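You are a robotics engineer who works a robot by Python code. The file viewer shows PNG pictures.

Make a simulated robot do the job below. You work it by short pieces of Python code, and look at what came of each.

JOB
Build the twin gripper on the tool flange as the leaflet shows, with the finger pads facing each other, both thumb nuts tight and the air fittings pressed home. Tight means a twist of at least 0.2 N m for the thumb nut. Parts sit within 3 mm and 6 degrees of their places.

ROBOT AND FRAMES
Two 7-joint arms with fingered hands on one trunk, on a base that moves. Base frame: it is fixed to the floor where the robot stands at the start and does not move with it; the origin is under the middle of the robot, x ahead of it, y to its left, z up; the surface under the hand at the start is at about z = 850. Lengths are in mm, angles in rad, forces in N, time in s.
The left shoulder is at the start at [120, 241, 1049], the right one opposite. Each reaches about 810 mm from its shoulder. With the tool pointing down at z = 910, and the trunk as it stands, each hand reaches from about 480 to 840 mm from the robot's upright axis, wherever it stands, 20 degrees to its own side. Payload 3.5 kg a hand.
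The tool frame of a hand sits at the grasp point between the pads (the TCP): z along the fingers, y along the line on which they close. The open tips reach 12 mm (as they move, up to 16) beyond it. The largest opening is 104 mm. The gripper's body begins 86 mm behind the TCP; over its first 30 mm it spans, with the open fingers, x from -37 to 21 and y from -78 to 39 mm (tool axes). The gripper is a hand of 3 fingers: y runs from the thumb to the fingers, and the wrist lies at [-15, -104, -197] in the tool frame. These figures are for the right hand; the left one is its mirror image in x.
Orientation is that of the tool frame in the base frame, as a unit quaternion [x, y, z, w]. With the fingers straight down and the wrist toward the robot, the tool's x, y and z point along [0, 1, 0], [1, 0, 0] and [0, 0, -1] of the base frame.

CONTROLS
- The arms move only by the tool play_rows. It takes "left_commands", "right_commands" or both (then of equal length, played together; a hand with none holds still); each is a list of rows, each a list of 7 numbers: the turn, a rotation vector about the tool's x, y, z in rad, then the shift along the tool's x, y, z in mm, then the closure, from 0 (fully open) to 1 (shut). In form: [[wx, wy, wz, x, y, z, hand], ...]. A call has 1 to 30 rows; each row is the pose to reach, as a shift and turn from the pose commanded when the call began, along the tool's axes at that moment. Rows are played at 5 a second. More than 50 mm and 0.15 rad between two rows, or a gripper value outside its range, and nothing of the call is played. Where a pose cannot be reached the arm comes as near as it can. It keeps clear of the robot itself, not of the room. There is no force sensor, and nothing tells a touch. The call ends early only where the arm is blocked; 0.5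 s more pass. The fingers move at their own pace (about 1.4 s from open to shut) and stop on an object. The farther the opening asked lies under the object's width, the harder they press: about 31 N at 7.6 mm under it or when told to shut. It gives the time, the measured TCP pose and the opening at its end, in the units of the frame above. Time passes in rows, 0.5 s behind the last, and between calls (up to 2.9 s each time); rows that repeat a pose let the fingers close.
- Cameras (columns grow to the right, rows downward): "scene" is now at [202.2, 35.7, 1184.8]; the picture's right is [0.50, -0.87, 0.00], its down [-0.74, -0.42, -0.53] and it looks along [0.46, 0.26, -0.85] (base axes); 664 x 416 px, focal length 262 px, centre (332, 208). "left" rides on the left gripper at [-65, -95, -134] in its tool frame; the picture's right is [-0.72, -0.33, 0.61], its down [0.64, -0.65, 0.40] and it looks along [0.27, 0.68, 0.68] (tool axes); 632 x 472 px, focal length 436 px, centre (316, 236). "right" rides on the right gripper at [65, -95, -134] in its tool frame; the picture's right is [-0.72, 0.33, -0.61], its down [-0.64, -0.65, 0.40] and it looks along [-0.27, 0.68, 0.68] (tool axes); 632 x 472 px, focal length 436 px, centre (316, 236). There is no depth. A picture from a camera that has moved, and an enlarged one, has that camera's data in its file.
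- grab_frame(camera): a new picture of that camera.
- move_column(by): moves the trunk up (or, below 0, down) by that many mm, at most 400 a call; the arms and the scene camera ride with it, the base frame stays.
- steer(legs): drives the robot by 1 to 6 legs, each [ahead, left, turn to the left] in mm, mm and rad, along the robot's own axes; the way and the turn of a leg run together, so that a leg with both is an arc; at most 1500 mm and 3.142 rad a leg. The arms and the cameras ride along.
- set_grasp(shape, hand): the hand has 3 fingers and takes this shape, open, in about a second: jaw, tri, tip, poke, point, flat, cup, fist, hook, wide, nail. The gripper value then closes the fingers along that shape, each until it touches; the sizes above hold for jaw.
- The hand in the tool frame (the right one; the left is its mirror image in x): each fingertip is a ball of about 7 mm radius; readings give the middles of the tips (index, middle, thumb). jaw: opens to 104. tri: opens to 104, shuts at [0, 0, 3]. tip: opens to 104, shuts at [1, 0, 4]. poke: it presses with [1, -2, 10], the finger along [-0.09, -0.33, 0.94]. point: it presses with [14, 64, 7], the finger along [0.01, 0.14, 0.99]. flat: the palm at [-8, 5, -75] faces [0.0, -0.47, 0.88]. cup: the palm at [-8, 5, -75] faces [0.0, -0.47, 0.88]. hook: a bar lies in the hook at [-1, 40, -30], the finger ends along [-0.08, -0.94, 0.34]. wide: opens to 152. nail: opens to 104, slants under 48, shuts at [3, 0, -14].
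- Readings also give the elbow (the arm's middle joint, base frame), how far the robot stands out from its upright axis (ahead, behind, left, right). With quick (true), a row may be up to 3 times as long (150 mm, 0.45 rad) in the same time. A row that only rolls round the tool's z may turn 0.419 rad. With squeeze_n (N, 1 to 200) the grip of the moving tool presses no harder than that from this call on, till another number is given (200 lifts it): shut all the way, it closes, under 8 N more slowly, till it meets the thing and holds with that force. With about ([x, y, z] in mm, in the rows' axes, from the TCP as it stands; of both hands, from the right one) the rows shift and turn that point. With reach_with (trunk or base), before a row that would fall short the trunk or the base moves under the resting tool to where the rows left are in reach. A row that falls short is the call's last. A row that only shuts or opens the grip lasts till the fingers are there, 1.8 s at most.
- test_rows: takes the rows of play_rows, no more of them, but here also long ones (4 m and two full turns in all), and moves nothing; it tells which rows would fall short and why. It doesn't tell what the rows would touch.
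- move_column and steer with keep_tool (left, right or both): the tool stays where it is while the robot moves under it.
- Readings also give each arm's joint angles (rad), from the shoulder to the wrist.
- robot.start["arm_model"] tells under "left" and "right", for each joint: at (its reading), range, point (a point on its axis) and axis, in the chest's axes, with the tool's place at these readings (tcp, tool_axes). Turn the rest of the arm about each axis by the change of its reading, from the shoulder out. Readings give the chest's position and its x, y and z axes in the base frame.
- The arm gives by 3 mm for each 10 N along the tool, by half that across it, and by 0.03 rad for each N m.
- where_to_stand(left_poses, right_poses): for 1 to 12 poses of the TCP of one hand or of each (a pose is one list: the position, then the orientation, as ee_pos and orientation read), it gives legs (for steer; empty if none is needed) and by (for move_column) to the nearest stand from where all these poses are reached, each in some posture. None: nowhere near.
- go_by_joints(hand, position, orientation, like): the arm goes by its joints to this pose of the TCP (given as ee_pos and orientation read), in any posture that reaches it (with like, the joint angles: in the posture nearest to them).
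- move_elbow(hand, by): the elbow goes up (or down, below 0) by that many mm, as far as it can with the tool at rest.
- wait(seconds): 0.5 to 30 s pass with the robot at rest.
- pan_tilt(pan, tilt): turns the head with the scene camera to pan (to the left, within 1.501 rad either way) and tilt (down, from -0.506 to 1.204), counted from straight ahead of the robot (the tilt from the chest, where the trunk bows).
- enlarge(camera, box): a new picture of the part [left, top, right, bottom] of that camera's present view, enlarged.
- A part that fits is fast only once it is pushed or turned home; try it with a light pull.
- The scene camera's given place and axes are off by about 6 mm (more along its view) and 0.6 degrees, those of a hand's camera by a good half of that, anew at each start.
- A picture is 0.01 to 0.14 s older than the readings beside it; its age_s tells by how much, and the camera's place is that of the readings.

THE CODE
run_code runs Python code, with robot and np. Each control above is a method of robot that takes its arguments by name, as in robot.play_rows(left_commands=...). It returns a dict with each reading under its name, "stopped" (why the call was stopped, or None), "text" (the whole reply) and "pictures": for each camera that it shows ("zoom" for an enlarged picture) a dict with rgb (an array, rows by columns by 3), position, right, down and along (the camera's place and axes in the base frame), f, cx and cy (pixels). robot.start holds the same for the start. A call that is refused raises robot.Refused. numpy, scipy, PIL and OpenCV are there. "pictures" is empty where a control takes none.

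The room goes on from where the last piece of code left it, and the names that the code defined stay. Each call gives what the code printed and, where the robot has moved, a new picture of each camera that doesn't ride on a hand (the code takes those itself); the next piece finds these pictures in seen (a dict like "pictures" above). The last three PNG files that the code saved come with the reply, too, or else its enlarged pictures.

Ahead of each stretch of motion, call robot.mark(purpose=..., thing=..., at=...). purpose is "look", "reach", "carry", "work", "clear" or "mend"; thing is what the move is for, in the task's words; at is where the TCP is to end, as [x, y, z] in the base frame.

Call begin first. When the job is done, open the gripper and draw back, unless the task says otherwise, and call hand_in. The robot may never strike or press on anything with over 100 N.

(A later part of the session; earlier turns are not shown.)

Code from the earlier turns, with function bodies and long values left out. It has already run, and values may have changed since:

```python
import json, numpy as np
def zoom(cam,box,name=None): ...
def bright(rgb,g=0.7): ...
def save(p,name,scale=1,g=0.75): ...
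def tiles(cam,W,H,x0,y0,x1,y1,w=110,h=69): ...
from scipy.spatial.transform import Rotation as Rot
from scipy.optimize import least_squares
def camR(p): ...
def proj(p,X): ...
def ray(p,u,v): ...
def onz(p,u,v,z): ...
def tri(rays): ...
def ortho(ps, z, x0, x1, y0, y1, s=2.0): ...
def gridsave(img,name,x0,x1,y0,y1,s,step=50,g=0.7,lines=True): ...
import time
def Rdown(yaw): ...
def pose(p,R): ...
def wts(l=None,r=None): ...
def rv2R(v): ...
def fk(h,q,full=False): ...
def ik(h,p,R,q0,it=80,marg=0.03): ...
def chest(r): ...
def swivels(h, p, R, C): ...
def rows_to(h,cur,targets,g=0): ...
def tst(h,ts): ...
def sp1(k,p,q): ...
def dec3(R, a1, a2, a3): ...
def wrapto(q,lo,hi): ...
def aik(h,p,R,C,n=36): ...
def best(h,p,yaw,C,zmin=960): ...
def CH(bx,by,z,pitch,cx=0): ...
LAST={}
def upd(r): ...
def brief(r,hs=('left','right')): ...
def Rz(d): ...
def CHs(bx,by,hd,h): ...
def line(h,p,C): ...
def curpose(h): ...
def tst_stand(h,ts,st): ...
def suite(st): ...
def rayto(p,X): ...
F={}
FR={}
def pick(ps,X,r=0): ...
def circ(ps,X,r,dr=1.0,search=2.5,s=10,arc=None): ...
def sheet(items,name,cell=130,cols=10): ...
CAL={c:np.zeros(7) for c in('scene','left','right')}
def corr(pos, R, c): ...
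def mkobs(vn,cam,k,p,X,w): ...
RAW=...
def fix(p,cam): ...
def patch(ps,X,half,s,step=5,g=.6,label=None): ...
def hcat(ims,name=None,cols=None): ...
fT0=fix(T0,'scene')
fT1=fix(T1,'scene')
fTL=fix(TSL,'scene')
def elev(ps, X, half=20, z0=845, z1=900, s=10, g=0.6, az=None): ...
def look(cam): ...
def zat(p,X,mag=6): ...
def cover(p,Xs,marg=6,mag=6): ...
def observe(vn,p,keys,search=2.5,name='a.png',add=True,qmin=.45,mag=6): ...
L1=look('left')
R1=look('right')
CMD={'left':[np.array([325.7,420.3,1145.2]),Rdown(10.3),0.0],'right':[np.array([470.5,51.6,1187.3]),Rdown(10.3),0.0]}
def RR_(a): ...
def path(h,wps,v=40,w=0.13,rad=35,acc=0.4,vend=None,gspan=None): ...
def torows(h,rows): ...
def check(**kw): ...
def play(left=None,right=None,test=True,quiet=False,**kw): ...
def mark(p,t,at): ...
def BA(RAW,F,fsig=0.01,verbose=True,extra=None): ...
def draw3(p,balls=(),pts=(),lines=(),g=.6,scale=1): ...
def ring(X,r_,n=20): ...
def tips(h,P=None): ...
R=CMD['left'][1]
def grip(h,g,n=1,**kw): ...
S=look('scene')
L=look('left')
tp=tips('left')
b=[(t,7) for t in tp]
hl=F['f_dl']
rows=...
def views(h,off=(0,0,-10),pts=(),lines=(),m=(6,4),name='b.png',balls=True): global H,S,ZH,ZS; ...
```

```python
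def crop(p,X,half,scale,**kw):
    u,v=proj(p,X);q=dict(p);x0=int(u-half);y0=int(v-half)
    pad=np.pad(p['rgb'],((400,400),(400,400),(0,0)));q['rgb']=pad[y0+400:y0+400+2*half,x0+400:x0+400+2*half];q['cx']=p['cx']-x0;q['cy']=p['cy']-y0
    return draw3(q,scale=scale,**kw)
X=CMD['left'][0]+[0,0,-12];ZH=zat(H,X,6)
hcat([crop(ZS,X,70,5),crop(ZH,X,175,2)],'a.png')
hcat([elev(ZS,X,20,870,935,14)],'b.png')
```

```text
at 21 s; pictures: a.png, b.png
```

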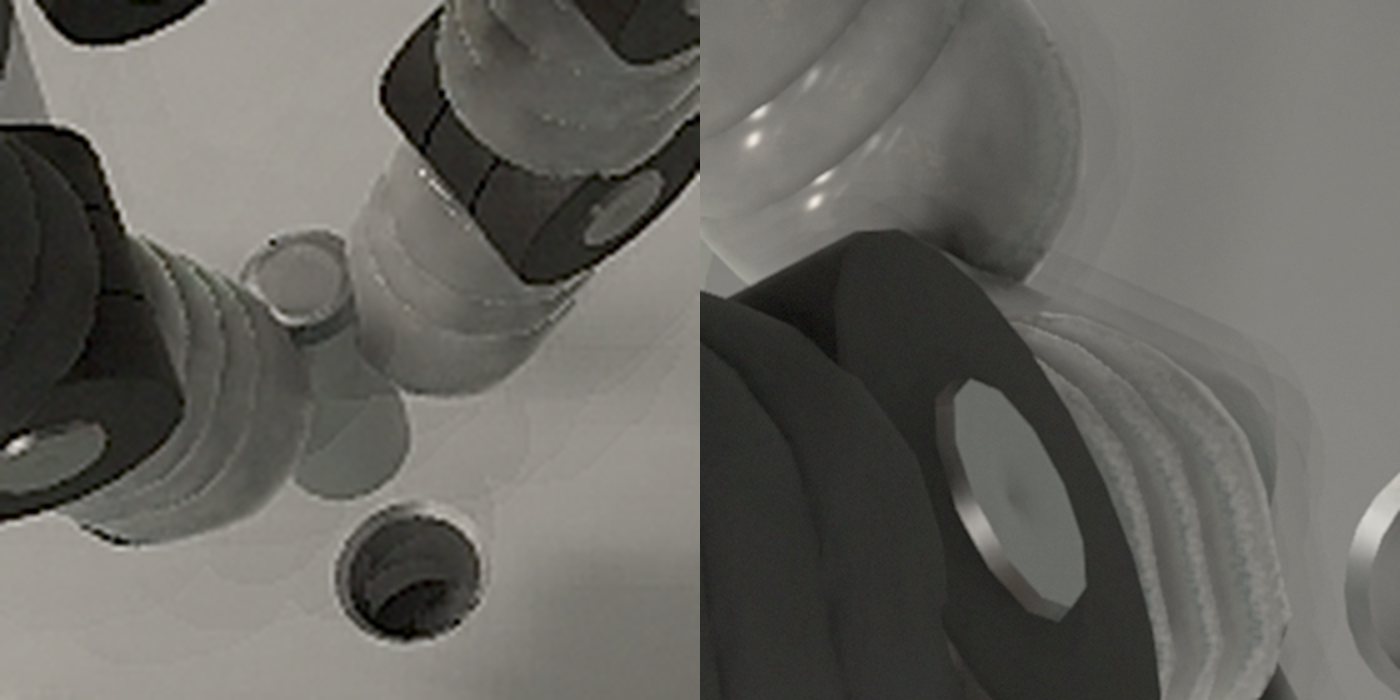

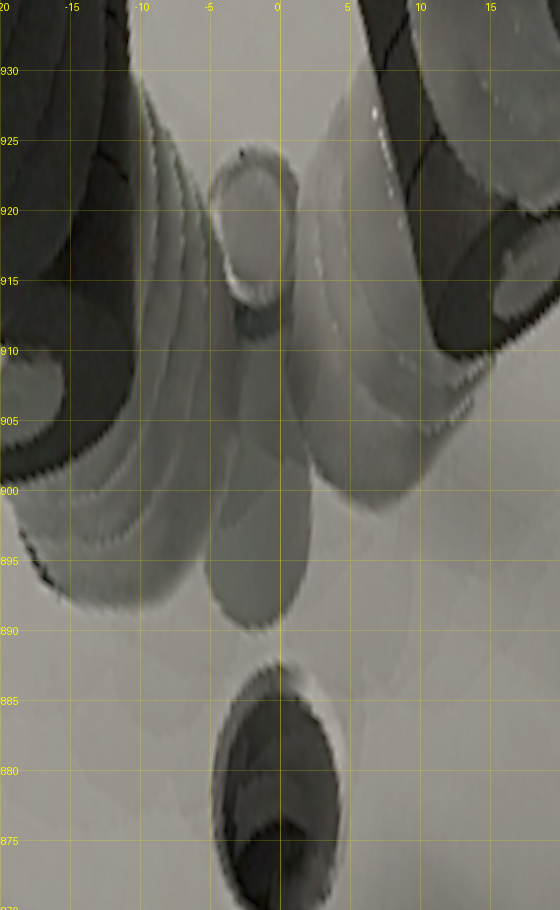

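```python
def fixv(p,V):
    if isinstance(p,list): return [fixv(q,V) for q in p]
    cam=p['camname'];raw=p['raw'];c=CAL[cam].copy();c[:6]+=V;pos,R=corr(np.array(raw['position'],float),camR(raw),c)
    q=dict(p);q.update(position=pos,right=R[0],down=R[1],along=R[2]);return q
FR.update(f_dl=4.85,f_dr=4.85,f_c=16.7)
TL3,o=observe('L3',H,['f_dl','f_c','f_dr','st_r','sc2','sc4','rd_pl','rd_pr'],search=3,name='a.png',mag=5)
t0=time.time();C_,F_,e,V_=BA(RAW,F);CAL.update(C_);F.update(F_);print(time.time()-t0)
print(F['f_dl'],F['f_dr'],F['f_c'],F['st_l'],F['st_r'])
ZH=fixv(ZH,V_['L3']);ZS=fix(ZS,'scene');X=np.r_[F['f_dl'][:2],905]
hcat([elev(ZS,X,15,868,928,14),elev(fixv(zat(H,X-[0,0,10],4),V_['L3']),X,15,868,928,14)],'b.png')
for p in(ZS,ZH): d=X-p['position'];print(np.degrees(np.arctan2(d[1],d[0])),d[2]/np.hypot(*d[:2]))
```

```text
scene [ 3.27  1.2   7.56  9.19 -5.07  7.49] +- [0.14 0.17 0.18 0.3  0.3  0.31]
left [ 0.15  2.3   1.23  3.35 -3.65  3.27] +- [0.51 0.54 0.47 1.13 1.11 0.93]
right [ 2.39  1.69 -0.05 -0.07  1.3  -6.47] +- [0.96 1.41 0.77 2.34 1.77 2.  ]
  L0 [-0.69  0.86  0.38 -0.45 -0.42  0.77] rms 0.08 10
  L1 [-0.64  0.14 -0.47  0.15 -0.33  0.1 ] rms 0.07 11
  L2 [ 0.36 -0.26  0.19  0.06 -0.08 -0.58] rms 0.24 8
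  L3 [ 0.98 -0.55 -0.07  0.38  0.68 -0.16] rms 0.05 6
  R0 [ 0.56  0.16  0.28 -0.23  0.74  0.02] rms 0.04 2
  R1 [-0.38 -0.03 -0.28  0.22 -0.69 -0.28] rms 0.03 8
0.8819625377655029
[266.92979009 224.42018261 878.10731512] [304.02268794 138.0061578  877.18442801] [285.5126688  181.22974246 877.96954477] [278.33862773 254.09197519 958.82295852] [293.10460408 108.79758917 958.72730396]
35.81231717363209 -1.8449823194985426
-6.1403439913843485 -1.2744073710971262
at 21 s; pictures: a.png, b.png
```

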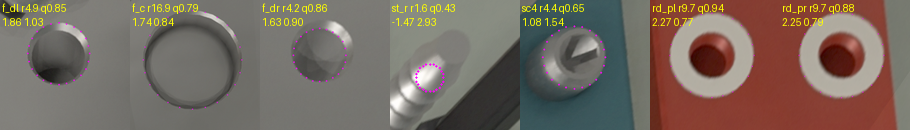

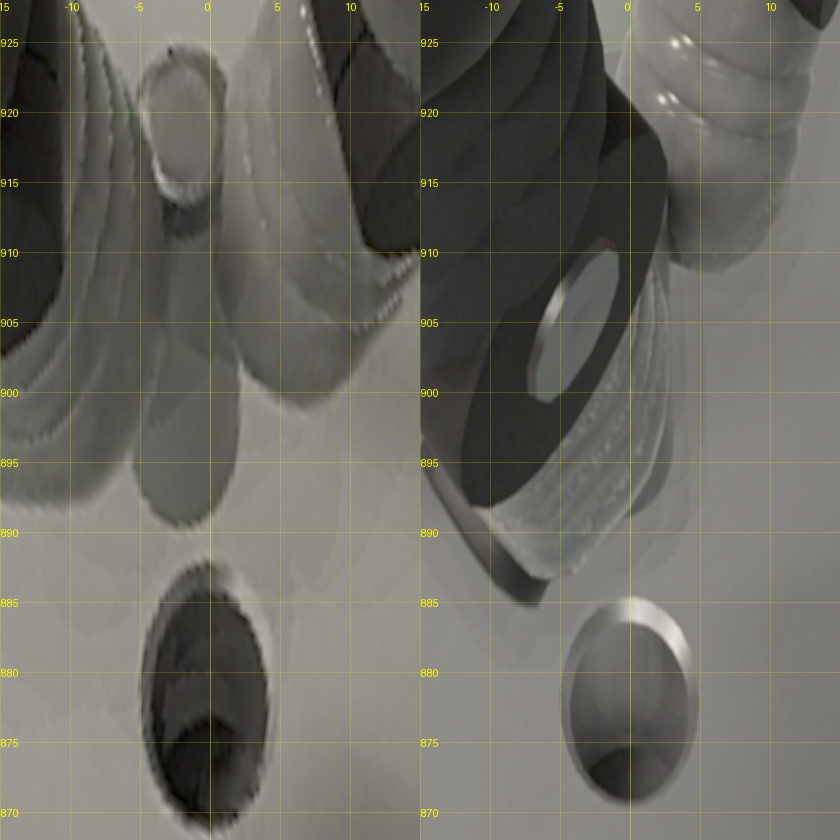

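```python
p=CMD['left'][0]+[.87,-1.1,0]
mark('carry','dowel pin',[p[0],p[1],891.5])
r=play(left=path('left',[((p[0],p[1],908),None),((p[0],p[1],891.5),None)],v=7,rad=3))
views('left',(0,0,-10),ring(F['f_dl'],4.8),balls=False)
X=np.r_[F['f_dl'][:2],885]
hcat([elev(ZS,X,15,862,902,14),elev(ZH,X,15,862,902,14)],'a.png')
```

```text
t=22.4 n=7 left cmd [267.8 223.5 891.5] err [-1.  -0.2  1.4] rot [-2. -1. -2.] gap 2.4 tips [[-1.0, 7.7, 4.1], [8.8, -1.7, -58.1], [0.7, -8.5, 3.1]] elbow [85.1, 560.7, 1112.7] q [1.239, 0.948, -1.536, 2.381, 0.75, -0.997, 0.682]
{"left joints allow a turn about the tool's z of": [3.84, -1.047]}
cam->tcp err [ 1.1 -0.8  1.4]
at 22 s; pictures: scene, b.png, a.png
```

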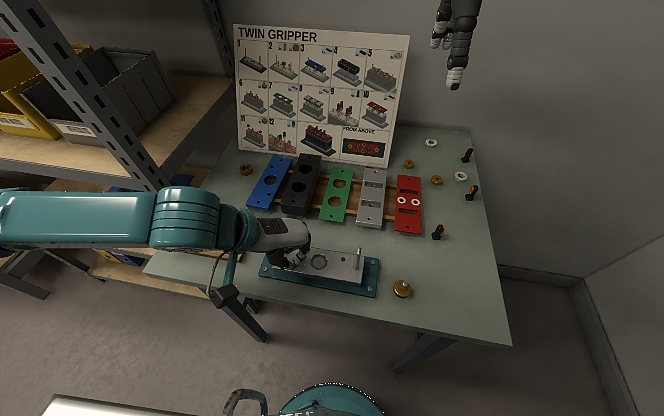

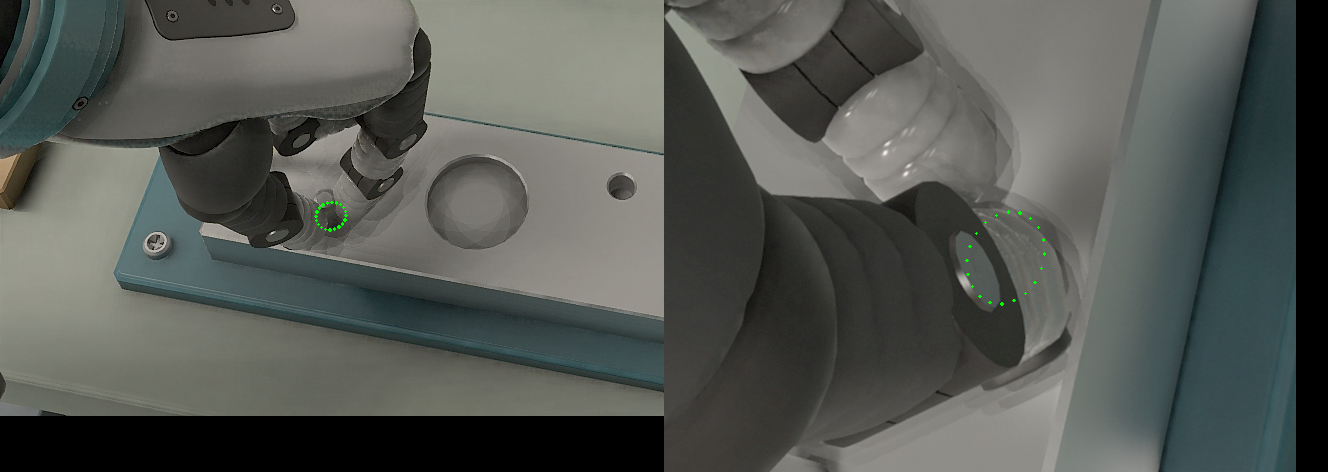

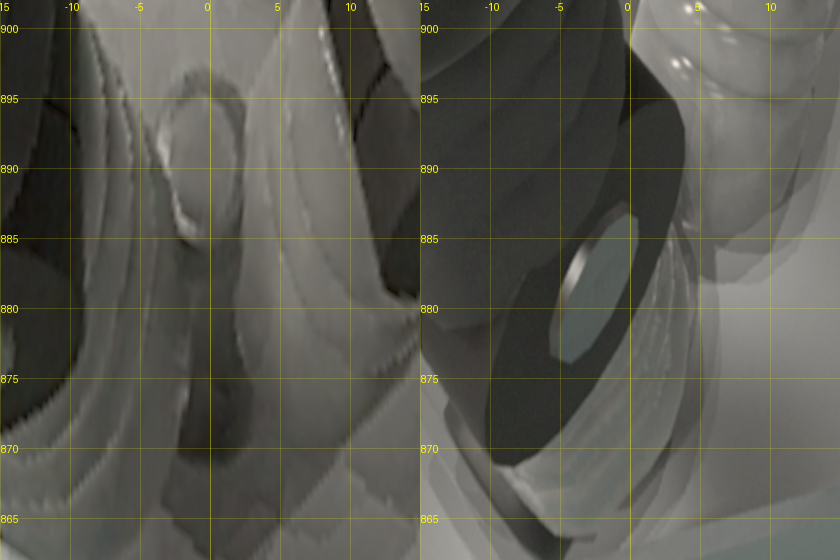

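```python
p=CMD['left'][0].copy()
mark('clear','dowel pin',[p[0],p[1],1000])
grip('left',.8,quiet=True)
mark('reach','second dowel pin',[260.7,432.7,874])
r=play(left=path('left',[((p[0],p[1],995),-40,.8),((258,340,995),-33),((260.7,432.7,950),-25),((260.7,432.7,874),-25,.82)],v=34,acc=.3,rad=30,vend=6))
views('left',(0,0,-8),ring(F['dw2'],3))
X=np.r_[F['f_dl'][:2],885]
hcat([elev(zat(S,X),X,15,862,902,14)],'a.png')
```

```text
{"left joints allow a turn about the tool's z of": [3.84, -1.047]}
t=27.8 n=16 left cmd [260.7 432.7 874. ] err [-0.7  0.5  2.9] rot [ 2. -3. -3.] gap 18.1 tips [[-0.2, 15.5, 4.1], [8.9, -3.4, -47.2], [-0.8, -17.3, 2.8]] elbow [-60.8, 601.1, 1177.7] q [1.18, 1.51, -1.511, 2.194, 1.127, -0.581, 0.208]
{"left joints allow a turn about the tool's z of": [0.0, -2.443]}
cam->tcp err [ 0.3 -0.2  1.2]
at 28 s; pictures: scene, b.png, a.png
```

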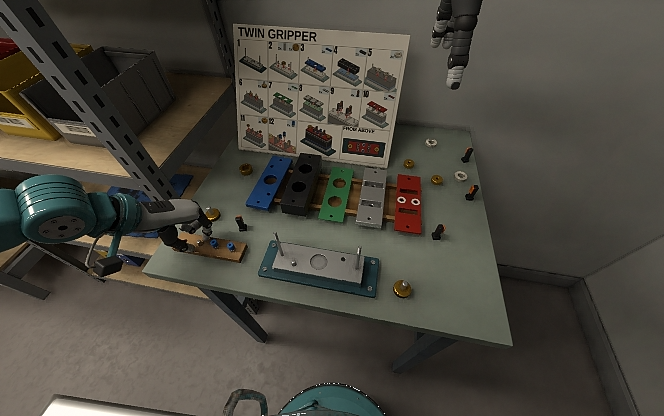

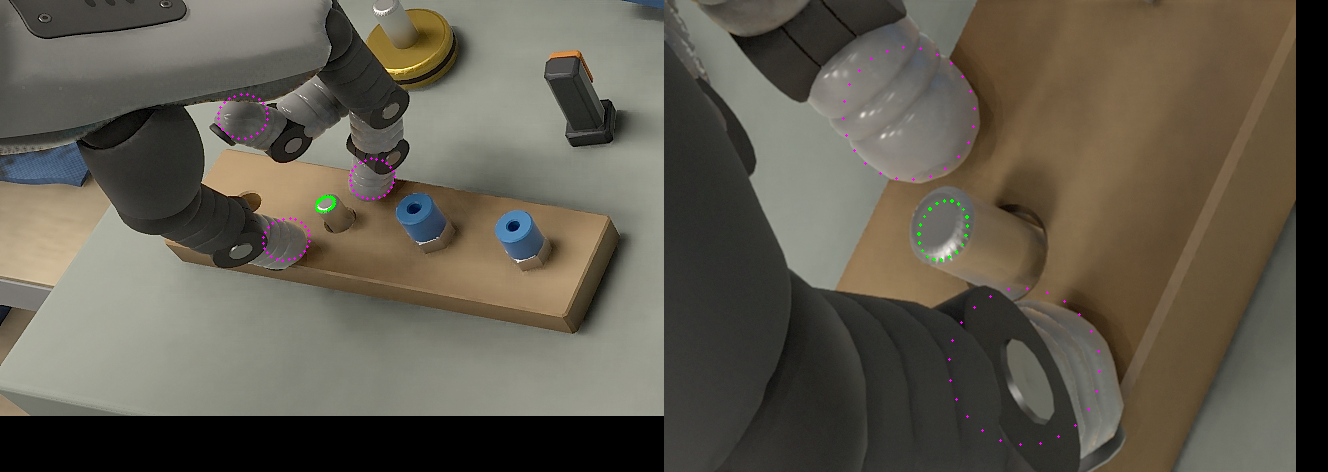

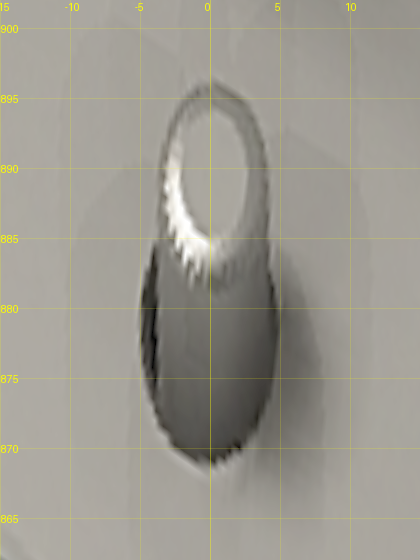

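```python
r=grip('left',1.0,n=2,squeeze_n=12)
hr=F['f_dr'].copy();p=CMD['left'][0].copy()
mark('carry','second dowel pin',[hr[0],hr[1],912])
rows=path('left',[((p[0],p[1],915),-25),((270,360,1003),-30),((hr[0]+.5,hr[1]-.7,1003),-42),((hr[0]+.5,hr[1]-.7,912),-42)],v=34,acc=.25,rad=30)
r=play(left=rows)
views('left',(0,0,-22),ring(hr,4.8),balls=False)
```

```text
t=28.7 n=2 left cmd [260.7 432.7 874. ] err [ 1.9 -1.   2.6] rot [-0. -7. -3.] gap 0.0 tips [[-1.0, 10.3, 4.9], [8.9, -3.4, -47.2], [0.7, -9.3, 2.7]] elbow [-60.8, 601.1, 1177.7] q [1.18, 1.511, -1.51, 2.196, 1.127, -0.576, 0.209]
{"left joints allow a turn about the tool's z of": [0.0, -2.443]}
t=32.7 n=18 left cmd [304.5 137.3 912. ] err [ 0.3  0.5 -0.3] rot [-1. -3. -2.] gap 0.0 tips [[-1.6, 3.9, 4.2], [9.7, -2.4, -58.4], [0.6, -5.3, 2.8]] elbow [173.3, 489.5, 1112.8] q [1.36, 0.599, -1.557, 2.217, 0.792, -1.112, 0.796]
{"left joints allow a turn about the tool's z of": [3.665, -2.094]}
cam->tcp err [ 0.8  0.3 -1.4]
at 33 s; pictures: scene, b.png
```

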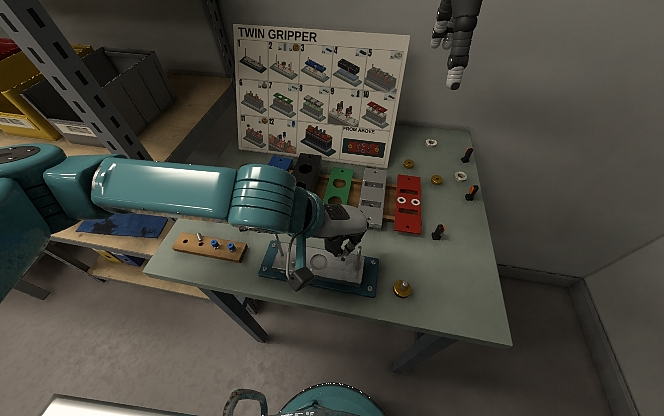

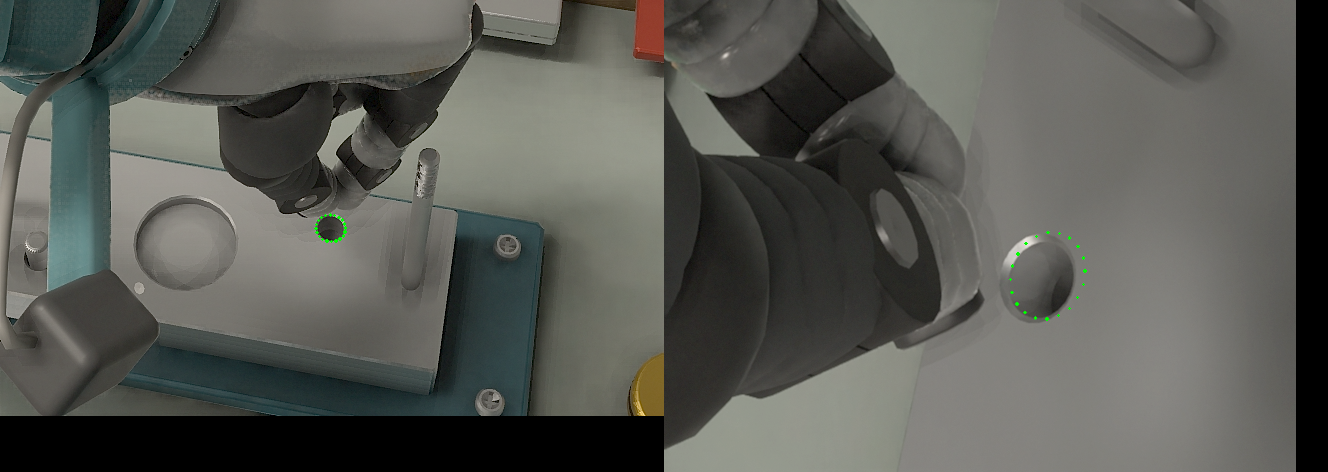

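```python
X=F['dw2'];Z=zat(S,X)
hcat([crop(Z,X-[0,0,5],70,5),elev(Z,X,20,850,890,17)],'a.png')
print(Z['position'])
```

```text
[  76.54005359   87.24380021 1337.76088974]
at 33 s; pictures: a.png
```

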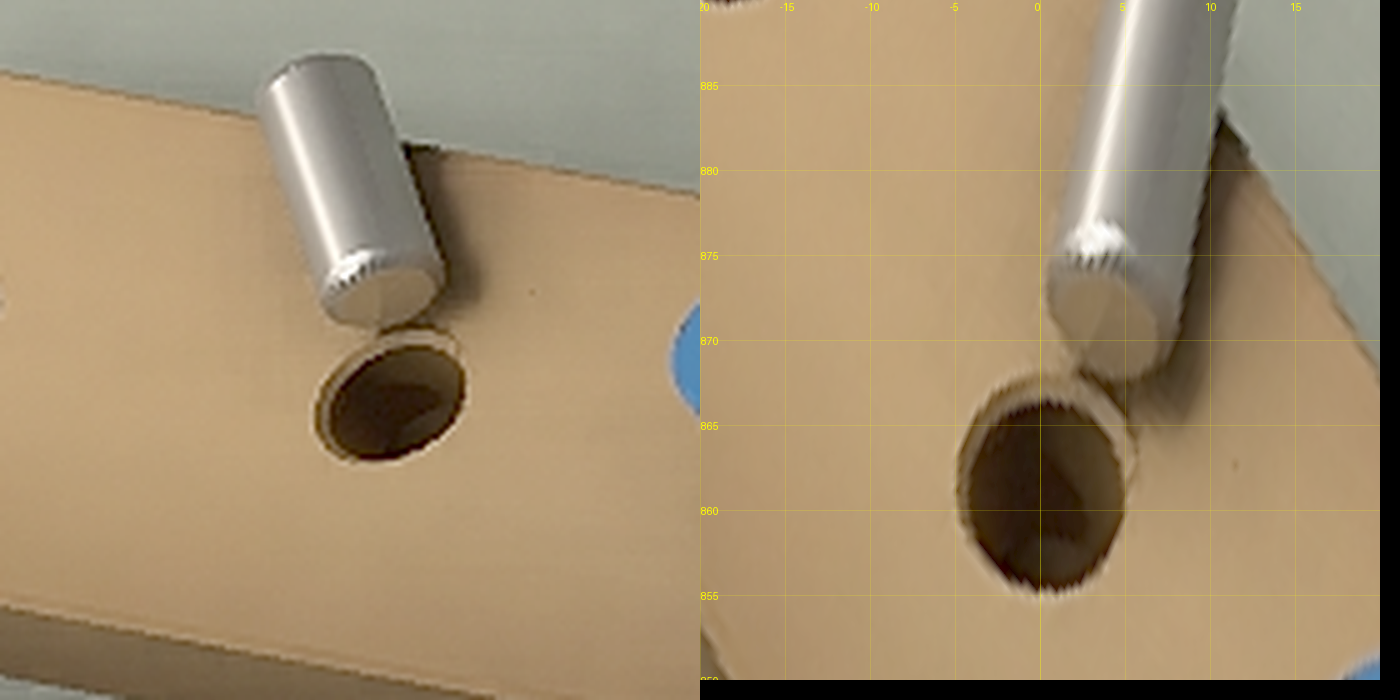

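```python
hcat([patch(Z,(270,438,865),24,14,label='z865'),patch(Z,(270,438,861),24,14,label='z861')],'a.png')
hcat([patch(ps,(262,415,861),(35,85),7,10) for ps in(fT0,fTL,fT1)],'b.png',1)
```

```text
at 33 s; pictures: a.png, b.png
```

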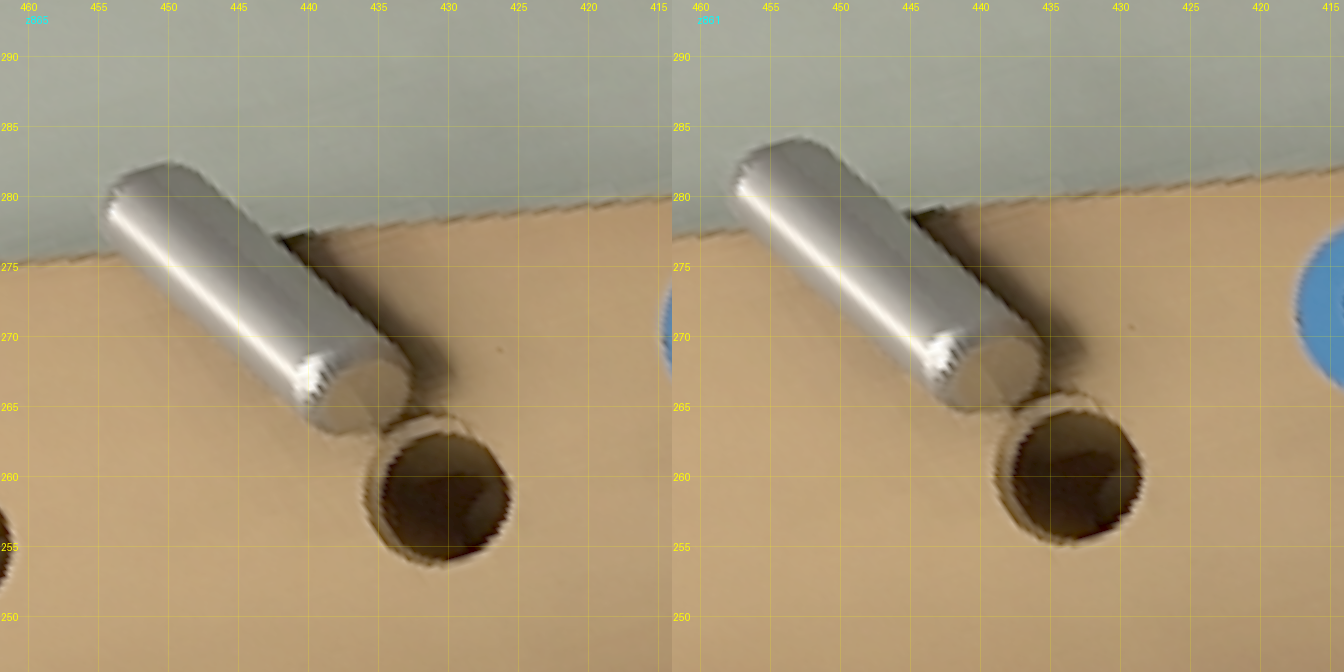

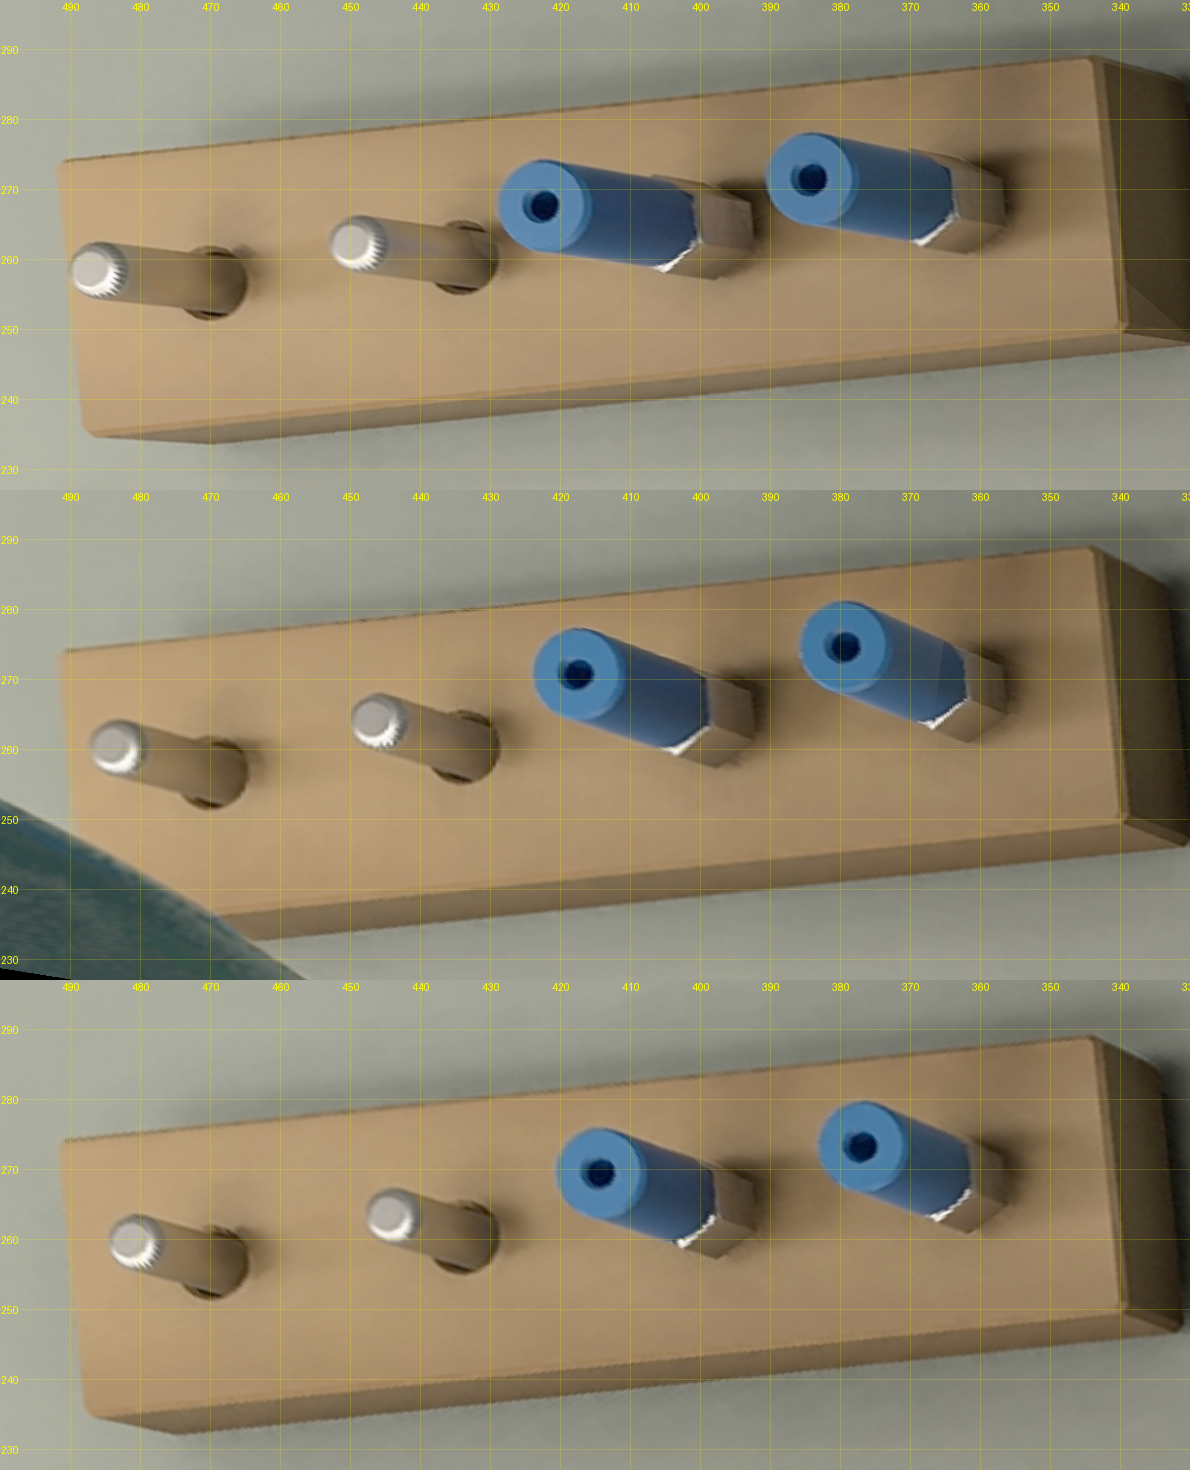

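```python
def Rt(yaw,lean=0,roll=0):
    # lean>0: hand body leans toward tool +x side; roll: about tool x
    return Rdown(yaw)@rv2R(np.array([0,-np.radians(lean),0]))@rv2R(np.array([np.radians(roll),0,0]))
Rp=Rt(-43,-32);Rq=Rt(-50,58)
print(Rp[:,2],Rq[:,2], 'dowel dir at place',Rq@Rp.T@np.array([.68,.73,0]))
G=np.array([269.1,439.5,868.5]);tipm=np.array([0,-.4,3.7])
Pp=G-Rp@tipm
p=CMD['left'][0].copy()
rows=path('left',[((p[0],p[1],1000),-42,.8),((275,330,1000),Rt(-43,-15),.8),(Pp+[0,0,70],Rp,.8),(Pp+[0,0,12],Rp,.8)],v=36,acc=.3)
print(len(rows),check(left=rows))
Pq=np.array([304,138,895.])
T=[((p[0],p[1],1000),Rdown(-42)),((275,330,1000),Rt(-43,-15)),(Pp+[0,0,70],Rp),(Pp,Rp),(Pp+[0,0,40],Rp),((300,400,960),Rt(-45,0)),((345,300,1000),Rt(-50,30)),((310,150,1000),Rq),(Pq,Rq)]
print(robot.test_rows(left_commands=torows('left',[(np.array(a,float),b,.8) for a,b in T]))['text'])
C=chest(LAST)
for P_,R_ in((Pp,Rp),(Pq,Rq)):
    s=sorted(aik('left',P_,R_,C),key=lambda x:-x[0])[:3]
    for x in s: print(round(x[0],2),x[1].round(2),x[2].round(0))
```

```text
[ 0.36140407  0.38755842 -0.8480481 ] [-0.64964253 -0.54511481 -0.52991926] dowel dir at place [-3.46003407e-04  4.12350803e-04 -9.97647087e-01]
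16 ['left hand would fall short: row 10, 11, 12 (row 10: joint 4 at its end (1 is at the shoulder); short by 23.0 mm and 0.052 rad; another posture of the arm reaches the last pose; with reach_with the robot looks for a place from which the rows are in reach)']
left hand would fall short: row 3 (row 3: joint 4 at its end (1 is at the shoulder); short by 112.0 mm and 0.262 rad; another posture of the arm reaches the last pose; with reach_with the robot looks for a place from which the rows are in reach)
left fingertips at the last pose, as now bent (base frame): [[303.0, 132.0, 895.0], [345.0, 175.0, 919.0], [300.0, 141.0, 894.0]]
0.14 [ 0.08 -0.17  0.56  2.37 -2.63  1.67  1.62] [-31. 267. 898.]
0.14 [ 0.08 -0.17  0.56  2.37  0.51 -1.67 -1.52] [-31. 267. 898.]
0.14 [ 0.01 -0.04  0.47  2.37 -2.57  1.58  1.76] [-60. 301. 896.]
0.82 [ 0.93  0.54 -1.09  1.46  2.04 -1.14 -0.21] [ 129.  468. 1018.]
0.76 [ 0.82  0.48 -0.9   1.46  1.9  -1.25 -0.16] [119. 452. 995.]
0.66 [ 1.05  0.58 -1.29  1.46  2.2  -1.04 -0.28] [ 141.  480. 1043.]
at 33 s; pictures: scene
```

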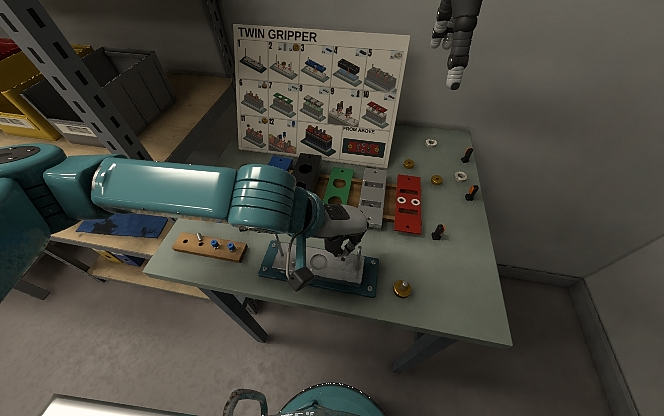

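```python
rows=path('left',[((p[0],p[1],1000),-42,.8),((295,330,990),Rt(-43,0),.8),((285,440,935),Rt(-43,-15),.8),(Pp+[0,0,25],Rp,.8),(Pp+[0,0,12],Rp,.8)],v=34,acc=.3,vend=5)
print(len(rows),check(left=rows))
mark('mend','second dowel pin',Pp+[0,0,12])
r=play(left=rows)
DA=np.array([266.0,436.2,865]);DB=np.array([279.5,451,865])
views('left',(0,0,-12),lines=[(DA,DB)],m=(6,3))
save(H,'a.png',1.5)
```

```text
19 ['every row is in reach']
t=36.9 n=19 left cmd [268.1 437.8 883.6] err [-0.2  1.9  0.7] rot [-3. -0.  5.] gap 18.0 tips [[-0.1, 16.8, 4.1], [8.1, -3.4, -46.7], [0.0, -18.2, 3.4]] elbow [-66.1, 603.6, 1174.9] q [1.082, 1.525, -1.567, 2.395, 0.251, -0.651, 0.386]
{"left joints allow a turn about the tool's z of": [4.189, -1.571]}
cam->tcp err [-0.2 -0.7  0.4]
at 37 s; pictures: scene, b.png, a.png
```

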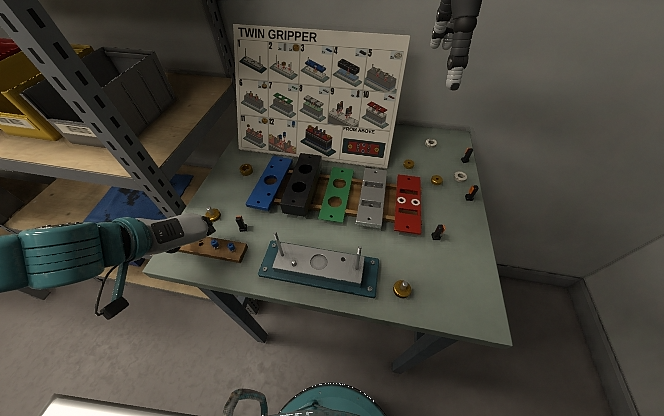

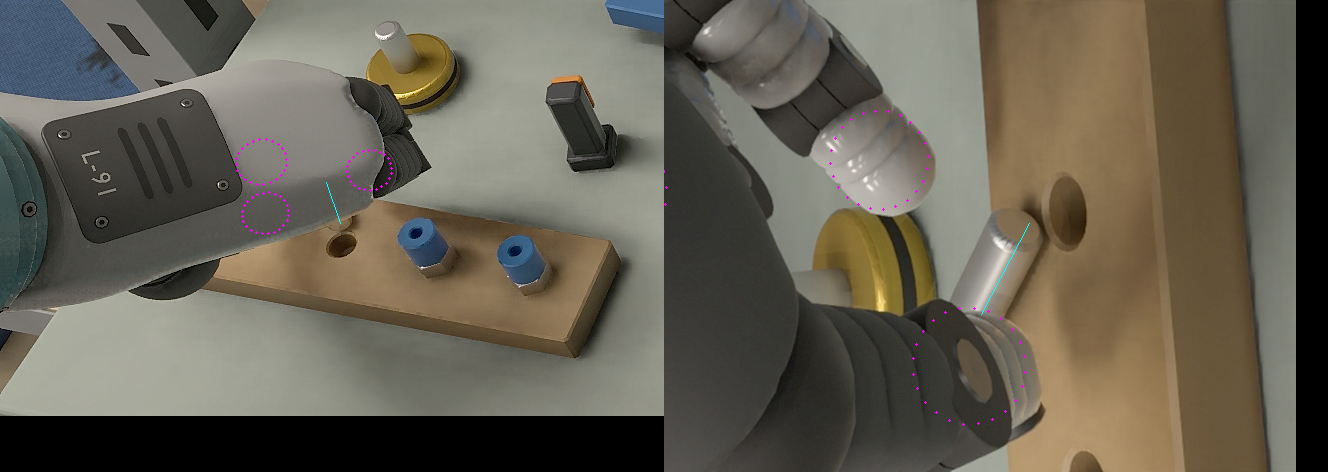

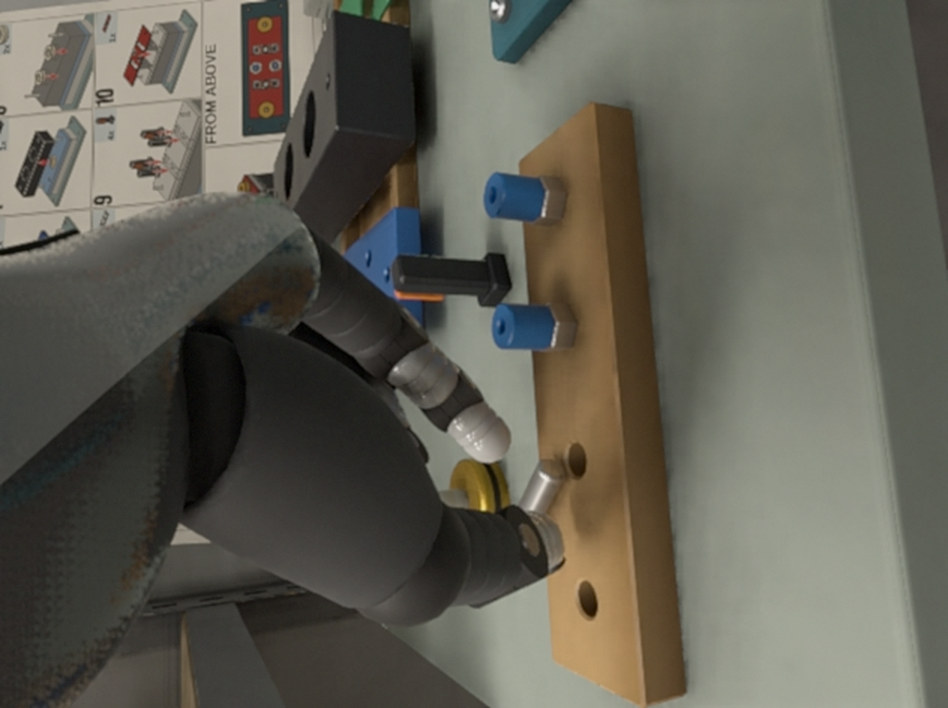

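```python
F['h1']=np.array([256.5,469.4,861]);F['h2']=np.array([260.1,433.5,861]);FR['h1']=FR['h2']=5.2
_=observe('S3',S,['h2','ft1','ft2'],search=1.5,name='c.png')
TL4,o=observe('L4',H,['h1','h2','ft1','ft2','bk_sn','bk_bn','bl_sn','bl_dn'],search=5,name='a.png',mag=5)
C_,F_,e,V_=BA(RAW,F);print({k:F_[k].round(1) for k in('h1','h2','ft1','ft2') if k in F_})
```

```text
scene [ 3.29  1.15  7.5   9.22 -5.03  7.55] +- [0.14 0.17 0.18 0.3  0.29 0.31]
left [ 0.47  1.92  1.08  3.24 -3.92  3.6 ] +- [0.47 0.49 0.45 1.12 1.09 0.9 ]
right [ 2.44  1.74 -0.12 -0.02  1.34 -6.37] +- [0.96 1.41 0.77 2.34 1.77 2.  ]
  L0 [-0.86  1.04  0.35 -0.46 -0.5   0.73] rms 0.08 10
  L1 [-0.81  0.28 -0.5   0.05 -0.43  0.08] rms 0.08 11
  L2 [ 0.07 -0.08  0.36 -0.03 -0.17 -0.57] rms 0.24 8
  L3 [ 0.69 -0.35  0.03  0.29  0.61 -0.1 ] rms 0.06 6
  L4 [ 0.95 -0.74 -0.21  0.29  0.34  0.01] rms 0.02 4
  R0 [ 0.56  0.16  0.28 -0.23  0.74  0.02] rms 0.04 2
  R1 [-0.37 -0.03 -0.29  0.23 -0.69 -0.27] rms 0.03 8
{'h1': array([256.7, 468.9, 861. ]), 'h2': array([260.1, 433. , 861.1]), 'ft1': array([263.8, 397.3, 881.2]), 'ft2': array([267.4, 361.5, 881.2])}
at 37 s; pictures: c.png, a.png
```

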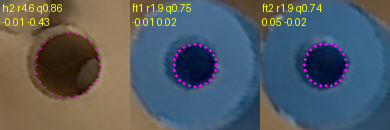

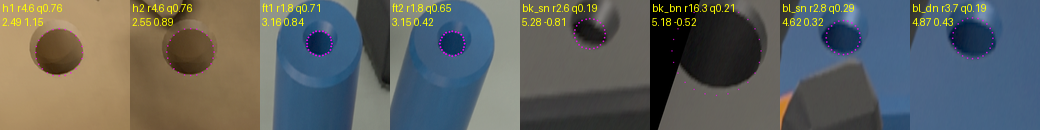

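```python
RAW[:]=[o for o in RAW if o['v'] not in('L0','L1') and not(o['v']=='L2' and o['k'] in('dw1','dw2','sc1'))]
C_,F_,e,V_=BA(RAW,F);CAL.update(C_);F.update(F_)
MOUNT={'left':np.array([-65,-95,-134.]),'right':np.array([65,-95,-134.])}
CAMT={'left':camR(L1['raw'])@Rdown(10.3),'right':camR(R1['raw'])@Rdown(10.3)}
def toolpose(p,V=np.zeros(6)):
    h=p['camname'];raw=p['raw'];pos,Rc=corr(np.array(raw['position'],float),camR(raw),V)
    R=Rc.T@CAMT[h];return pos-R@MOUNT[h],R
TP=toolpose(H,V_['L4']);print(TP[0]-CMD['left'][0],Rot.from_matrix(TP[1]@CMD['left'][1].T).as_rotvec()*1e3)
Z=fixv(zat(H,CMD['left'][0]+[0,0,-10],4),V_['L4'])
tp=tips('left',TP);print(np.round(tp,1))
draw3(Z,[(t,7) for t in tp]+[(DA,4),(DB,4)],ring(F['h2'],4.6),[(DA,DB)],scale=2).save('a.png')
```

```text
scene [ 3.24  1.17  7.54  9.14 -5.08  7.41] +- [0.14 0.17 0.18 0.3  0.3  0.31]
left [ 0.68  1.72  0.9   3.87 -1.64  1.26] +- [0.62 0.68 0.69 2.16 2.05 2.13]
right [ 2.49  1.12  0.07 -1.21  0.71 -7.03] +- [1.1  1.49 0.8  2.56 2.13 2.19]
  L2 [-0.54  0.46  0.21 -0.21 -0.38 -0.02] rms 0.01 5
  L3 [0.09 0.05 0.08 0.21 0.14 0.01] rms 0.05 6
  L4 [ 0.51 -0.38 -0.26  0.16  0.18  0.07] rms 0.03 4
  R0 [ 0.53  0.17  0.24 -0.2   0.66 -0.04] rms 0.03 2
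  R1 [-0.34 -0.08 -0.24  0.15 -0.64 -0.25] rms 0.03 8
[-0.73882607 -0.70863738 -0.07655549] [-0.11684452  0.62961183  2.56866767]
[[281.1 427.2 880. ]
 [252.7 426.3 927.5]
 [255.2 450.8 880.7]]
at 37 s; pictures: a.png
```

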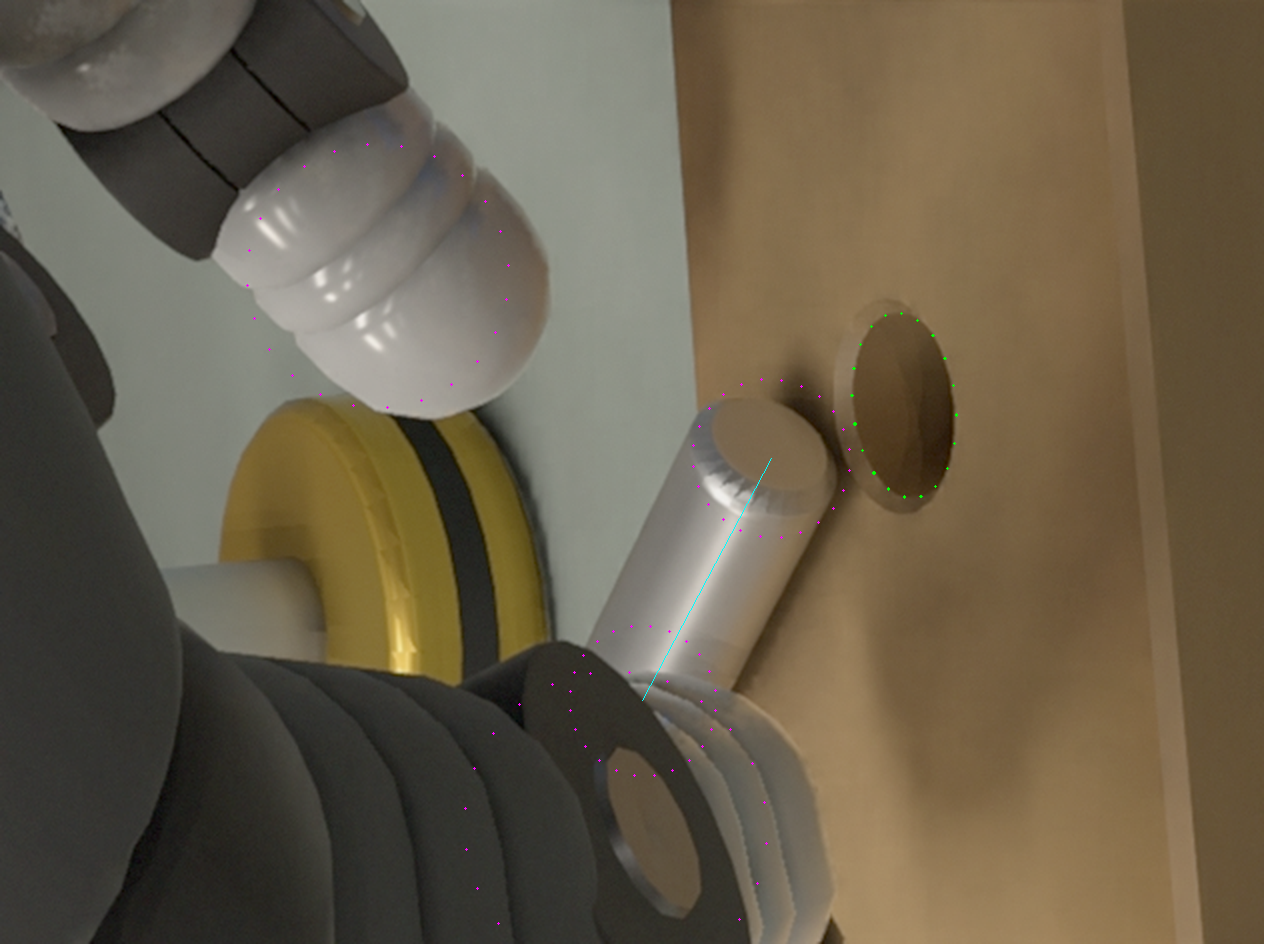

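```python
p=CMD['left'][0]+[.3,-.1,-8]
r=play(left=path('left',[(p,None,.8)],v=6))
def reloc(H,keys,search=3,name='c.png',mag=5,add=True,dr=.6):
    ps=cover(H,[F[k] for k in keys],7,mag);items=[];X=[];N=[];raw=H['raw']
    for k in keys:
        c=circ(ps,F[k],FR[k],dr=dr,search=search)
        if c is None: continue
        items.append((f"{k} r{c['r']:.1f} q{c['q']:.2f}",c['vis']))
        if c['q']>.5:
            uv=proj(c['cam'],c['X']);z=c['cam'];X.append(F[k]);N.append([(uv[0]-z['cx'])/z['f'],(uv[1]-z['cy'])/z['f']])
    if name and items: sheet(items,name,cols=len(items))
    X=np.array(X);N=np.array(N)
    def rep(V):
        q=fixv(H,V);d=(X-q['position'])@camR(q).T;return (d[:,:2]/d[:,2:]-N)*d[:,2:]
    o=least_squares(lambda V:np.r_[rep(V).ravel()/.15,V/np.array([.8]*3+[.8]*3)],np.zeros(6),loss='soft_l1',f_scale=2)
    V=o.x;h=H['camname'];TP=toolpose(H,V)
    print('reloc n',len(X),'V',V.round(2),'res',np.abs(rep(V)).max(1).round(2),'TCP-cmd',(TP[0]-CMD[h][0]).round(2),'rot',(Rot.from_matrix(TP[1]@CMD[h][1].T).as_rotvec()*1e3).round(1))
    return V,TP
FR['h1']=FR['h2']=4.6
H=look('left');V,TP=reloc(H,['h1','h2','ft1','ft2'])
Z=fixv(zat(H,CMD['left'][0]+[0,0,-6],4),V);tp=tips('left',TP);print(np.round(tp,1))
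draw3(Z,[(t,7) for t in tp],ring(F['h2'],4.6),[(DA,DB)],scale=2).save('a.png')
save(H,'b.png',1.5)
```

```text
t=38.0 n=4 left cmd [268.4 437.7 875.6] err [-0.3  0.   0.2] rot [-1.  1.  4.] gap 18.1 tips [[-0.1, 16.8, 4.1], [8.1, -3.4, -46.7], [1.1, -18.3, 2.2]] elbow [-63.6, 602.3, 1171.1] q [1.065, 1.51, -1.574, 2.375, 0.213, -0.644, 0.41]
{"left joints allow a turn about the tool's z of": [4.189, -2.967]}
reloc n 4 V [-0.02 -1.55  0.35  0.24 -0.02  0.2 ] res [0.04 0.07 0.05 0.06] TCP-cmd [-0.44 -0.5  -0.3 ] rot [-0.7  2.7  1.6]
[[281.6 427.3 871.8]
 [253.4 426.4 919.3]
 [255.9 451.2 874.1]]
at 38 s; pictures: scene, c.png, a.png, b.png
```

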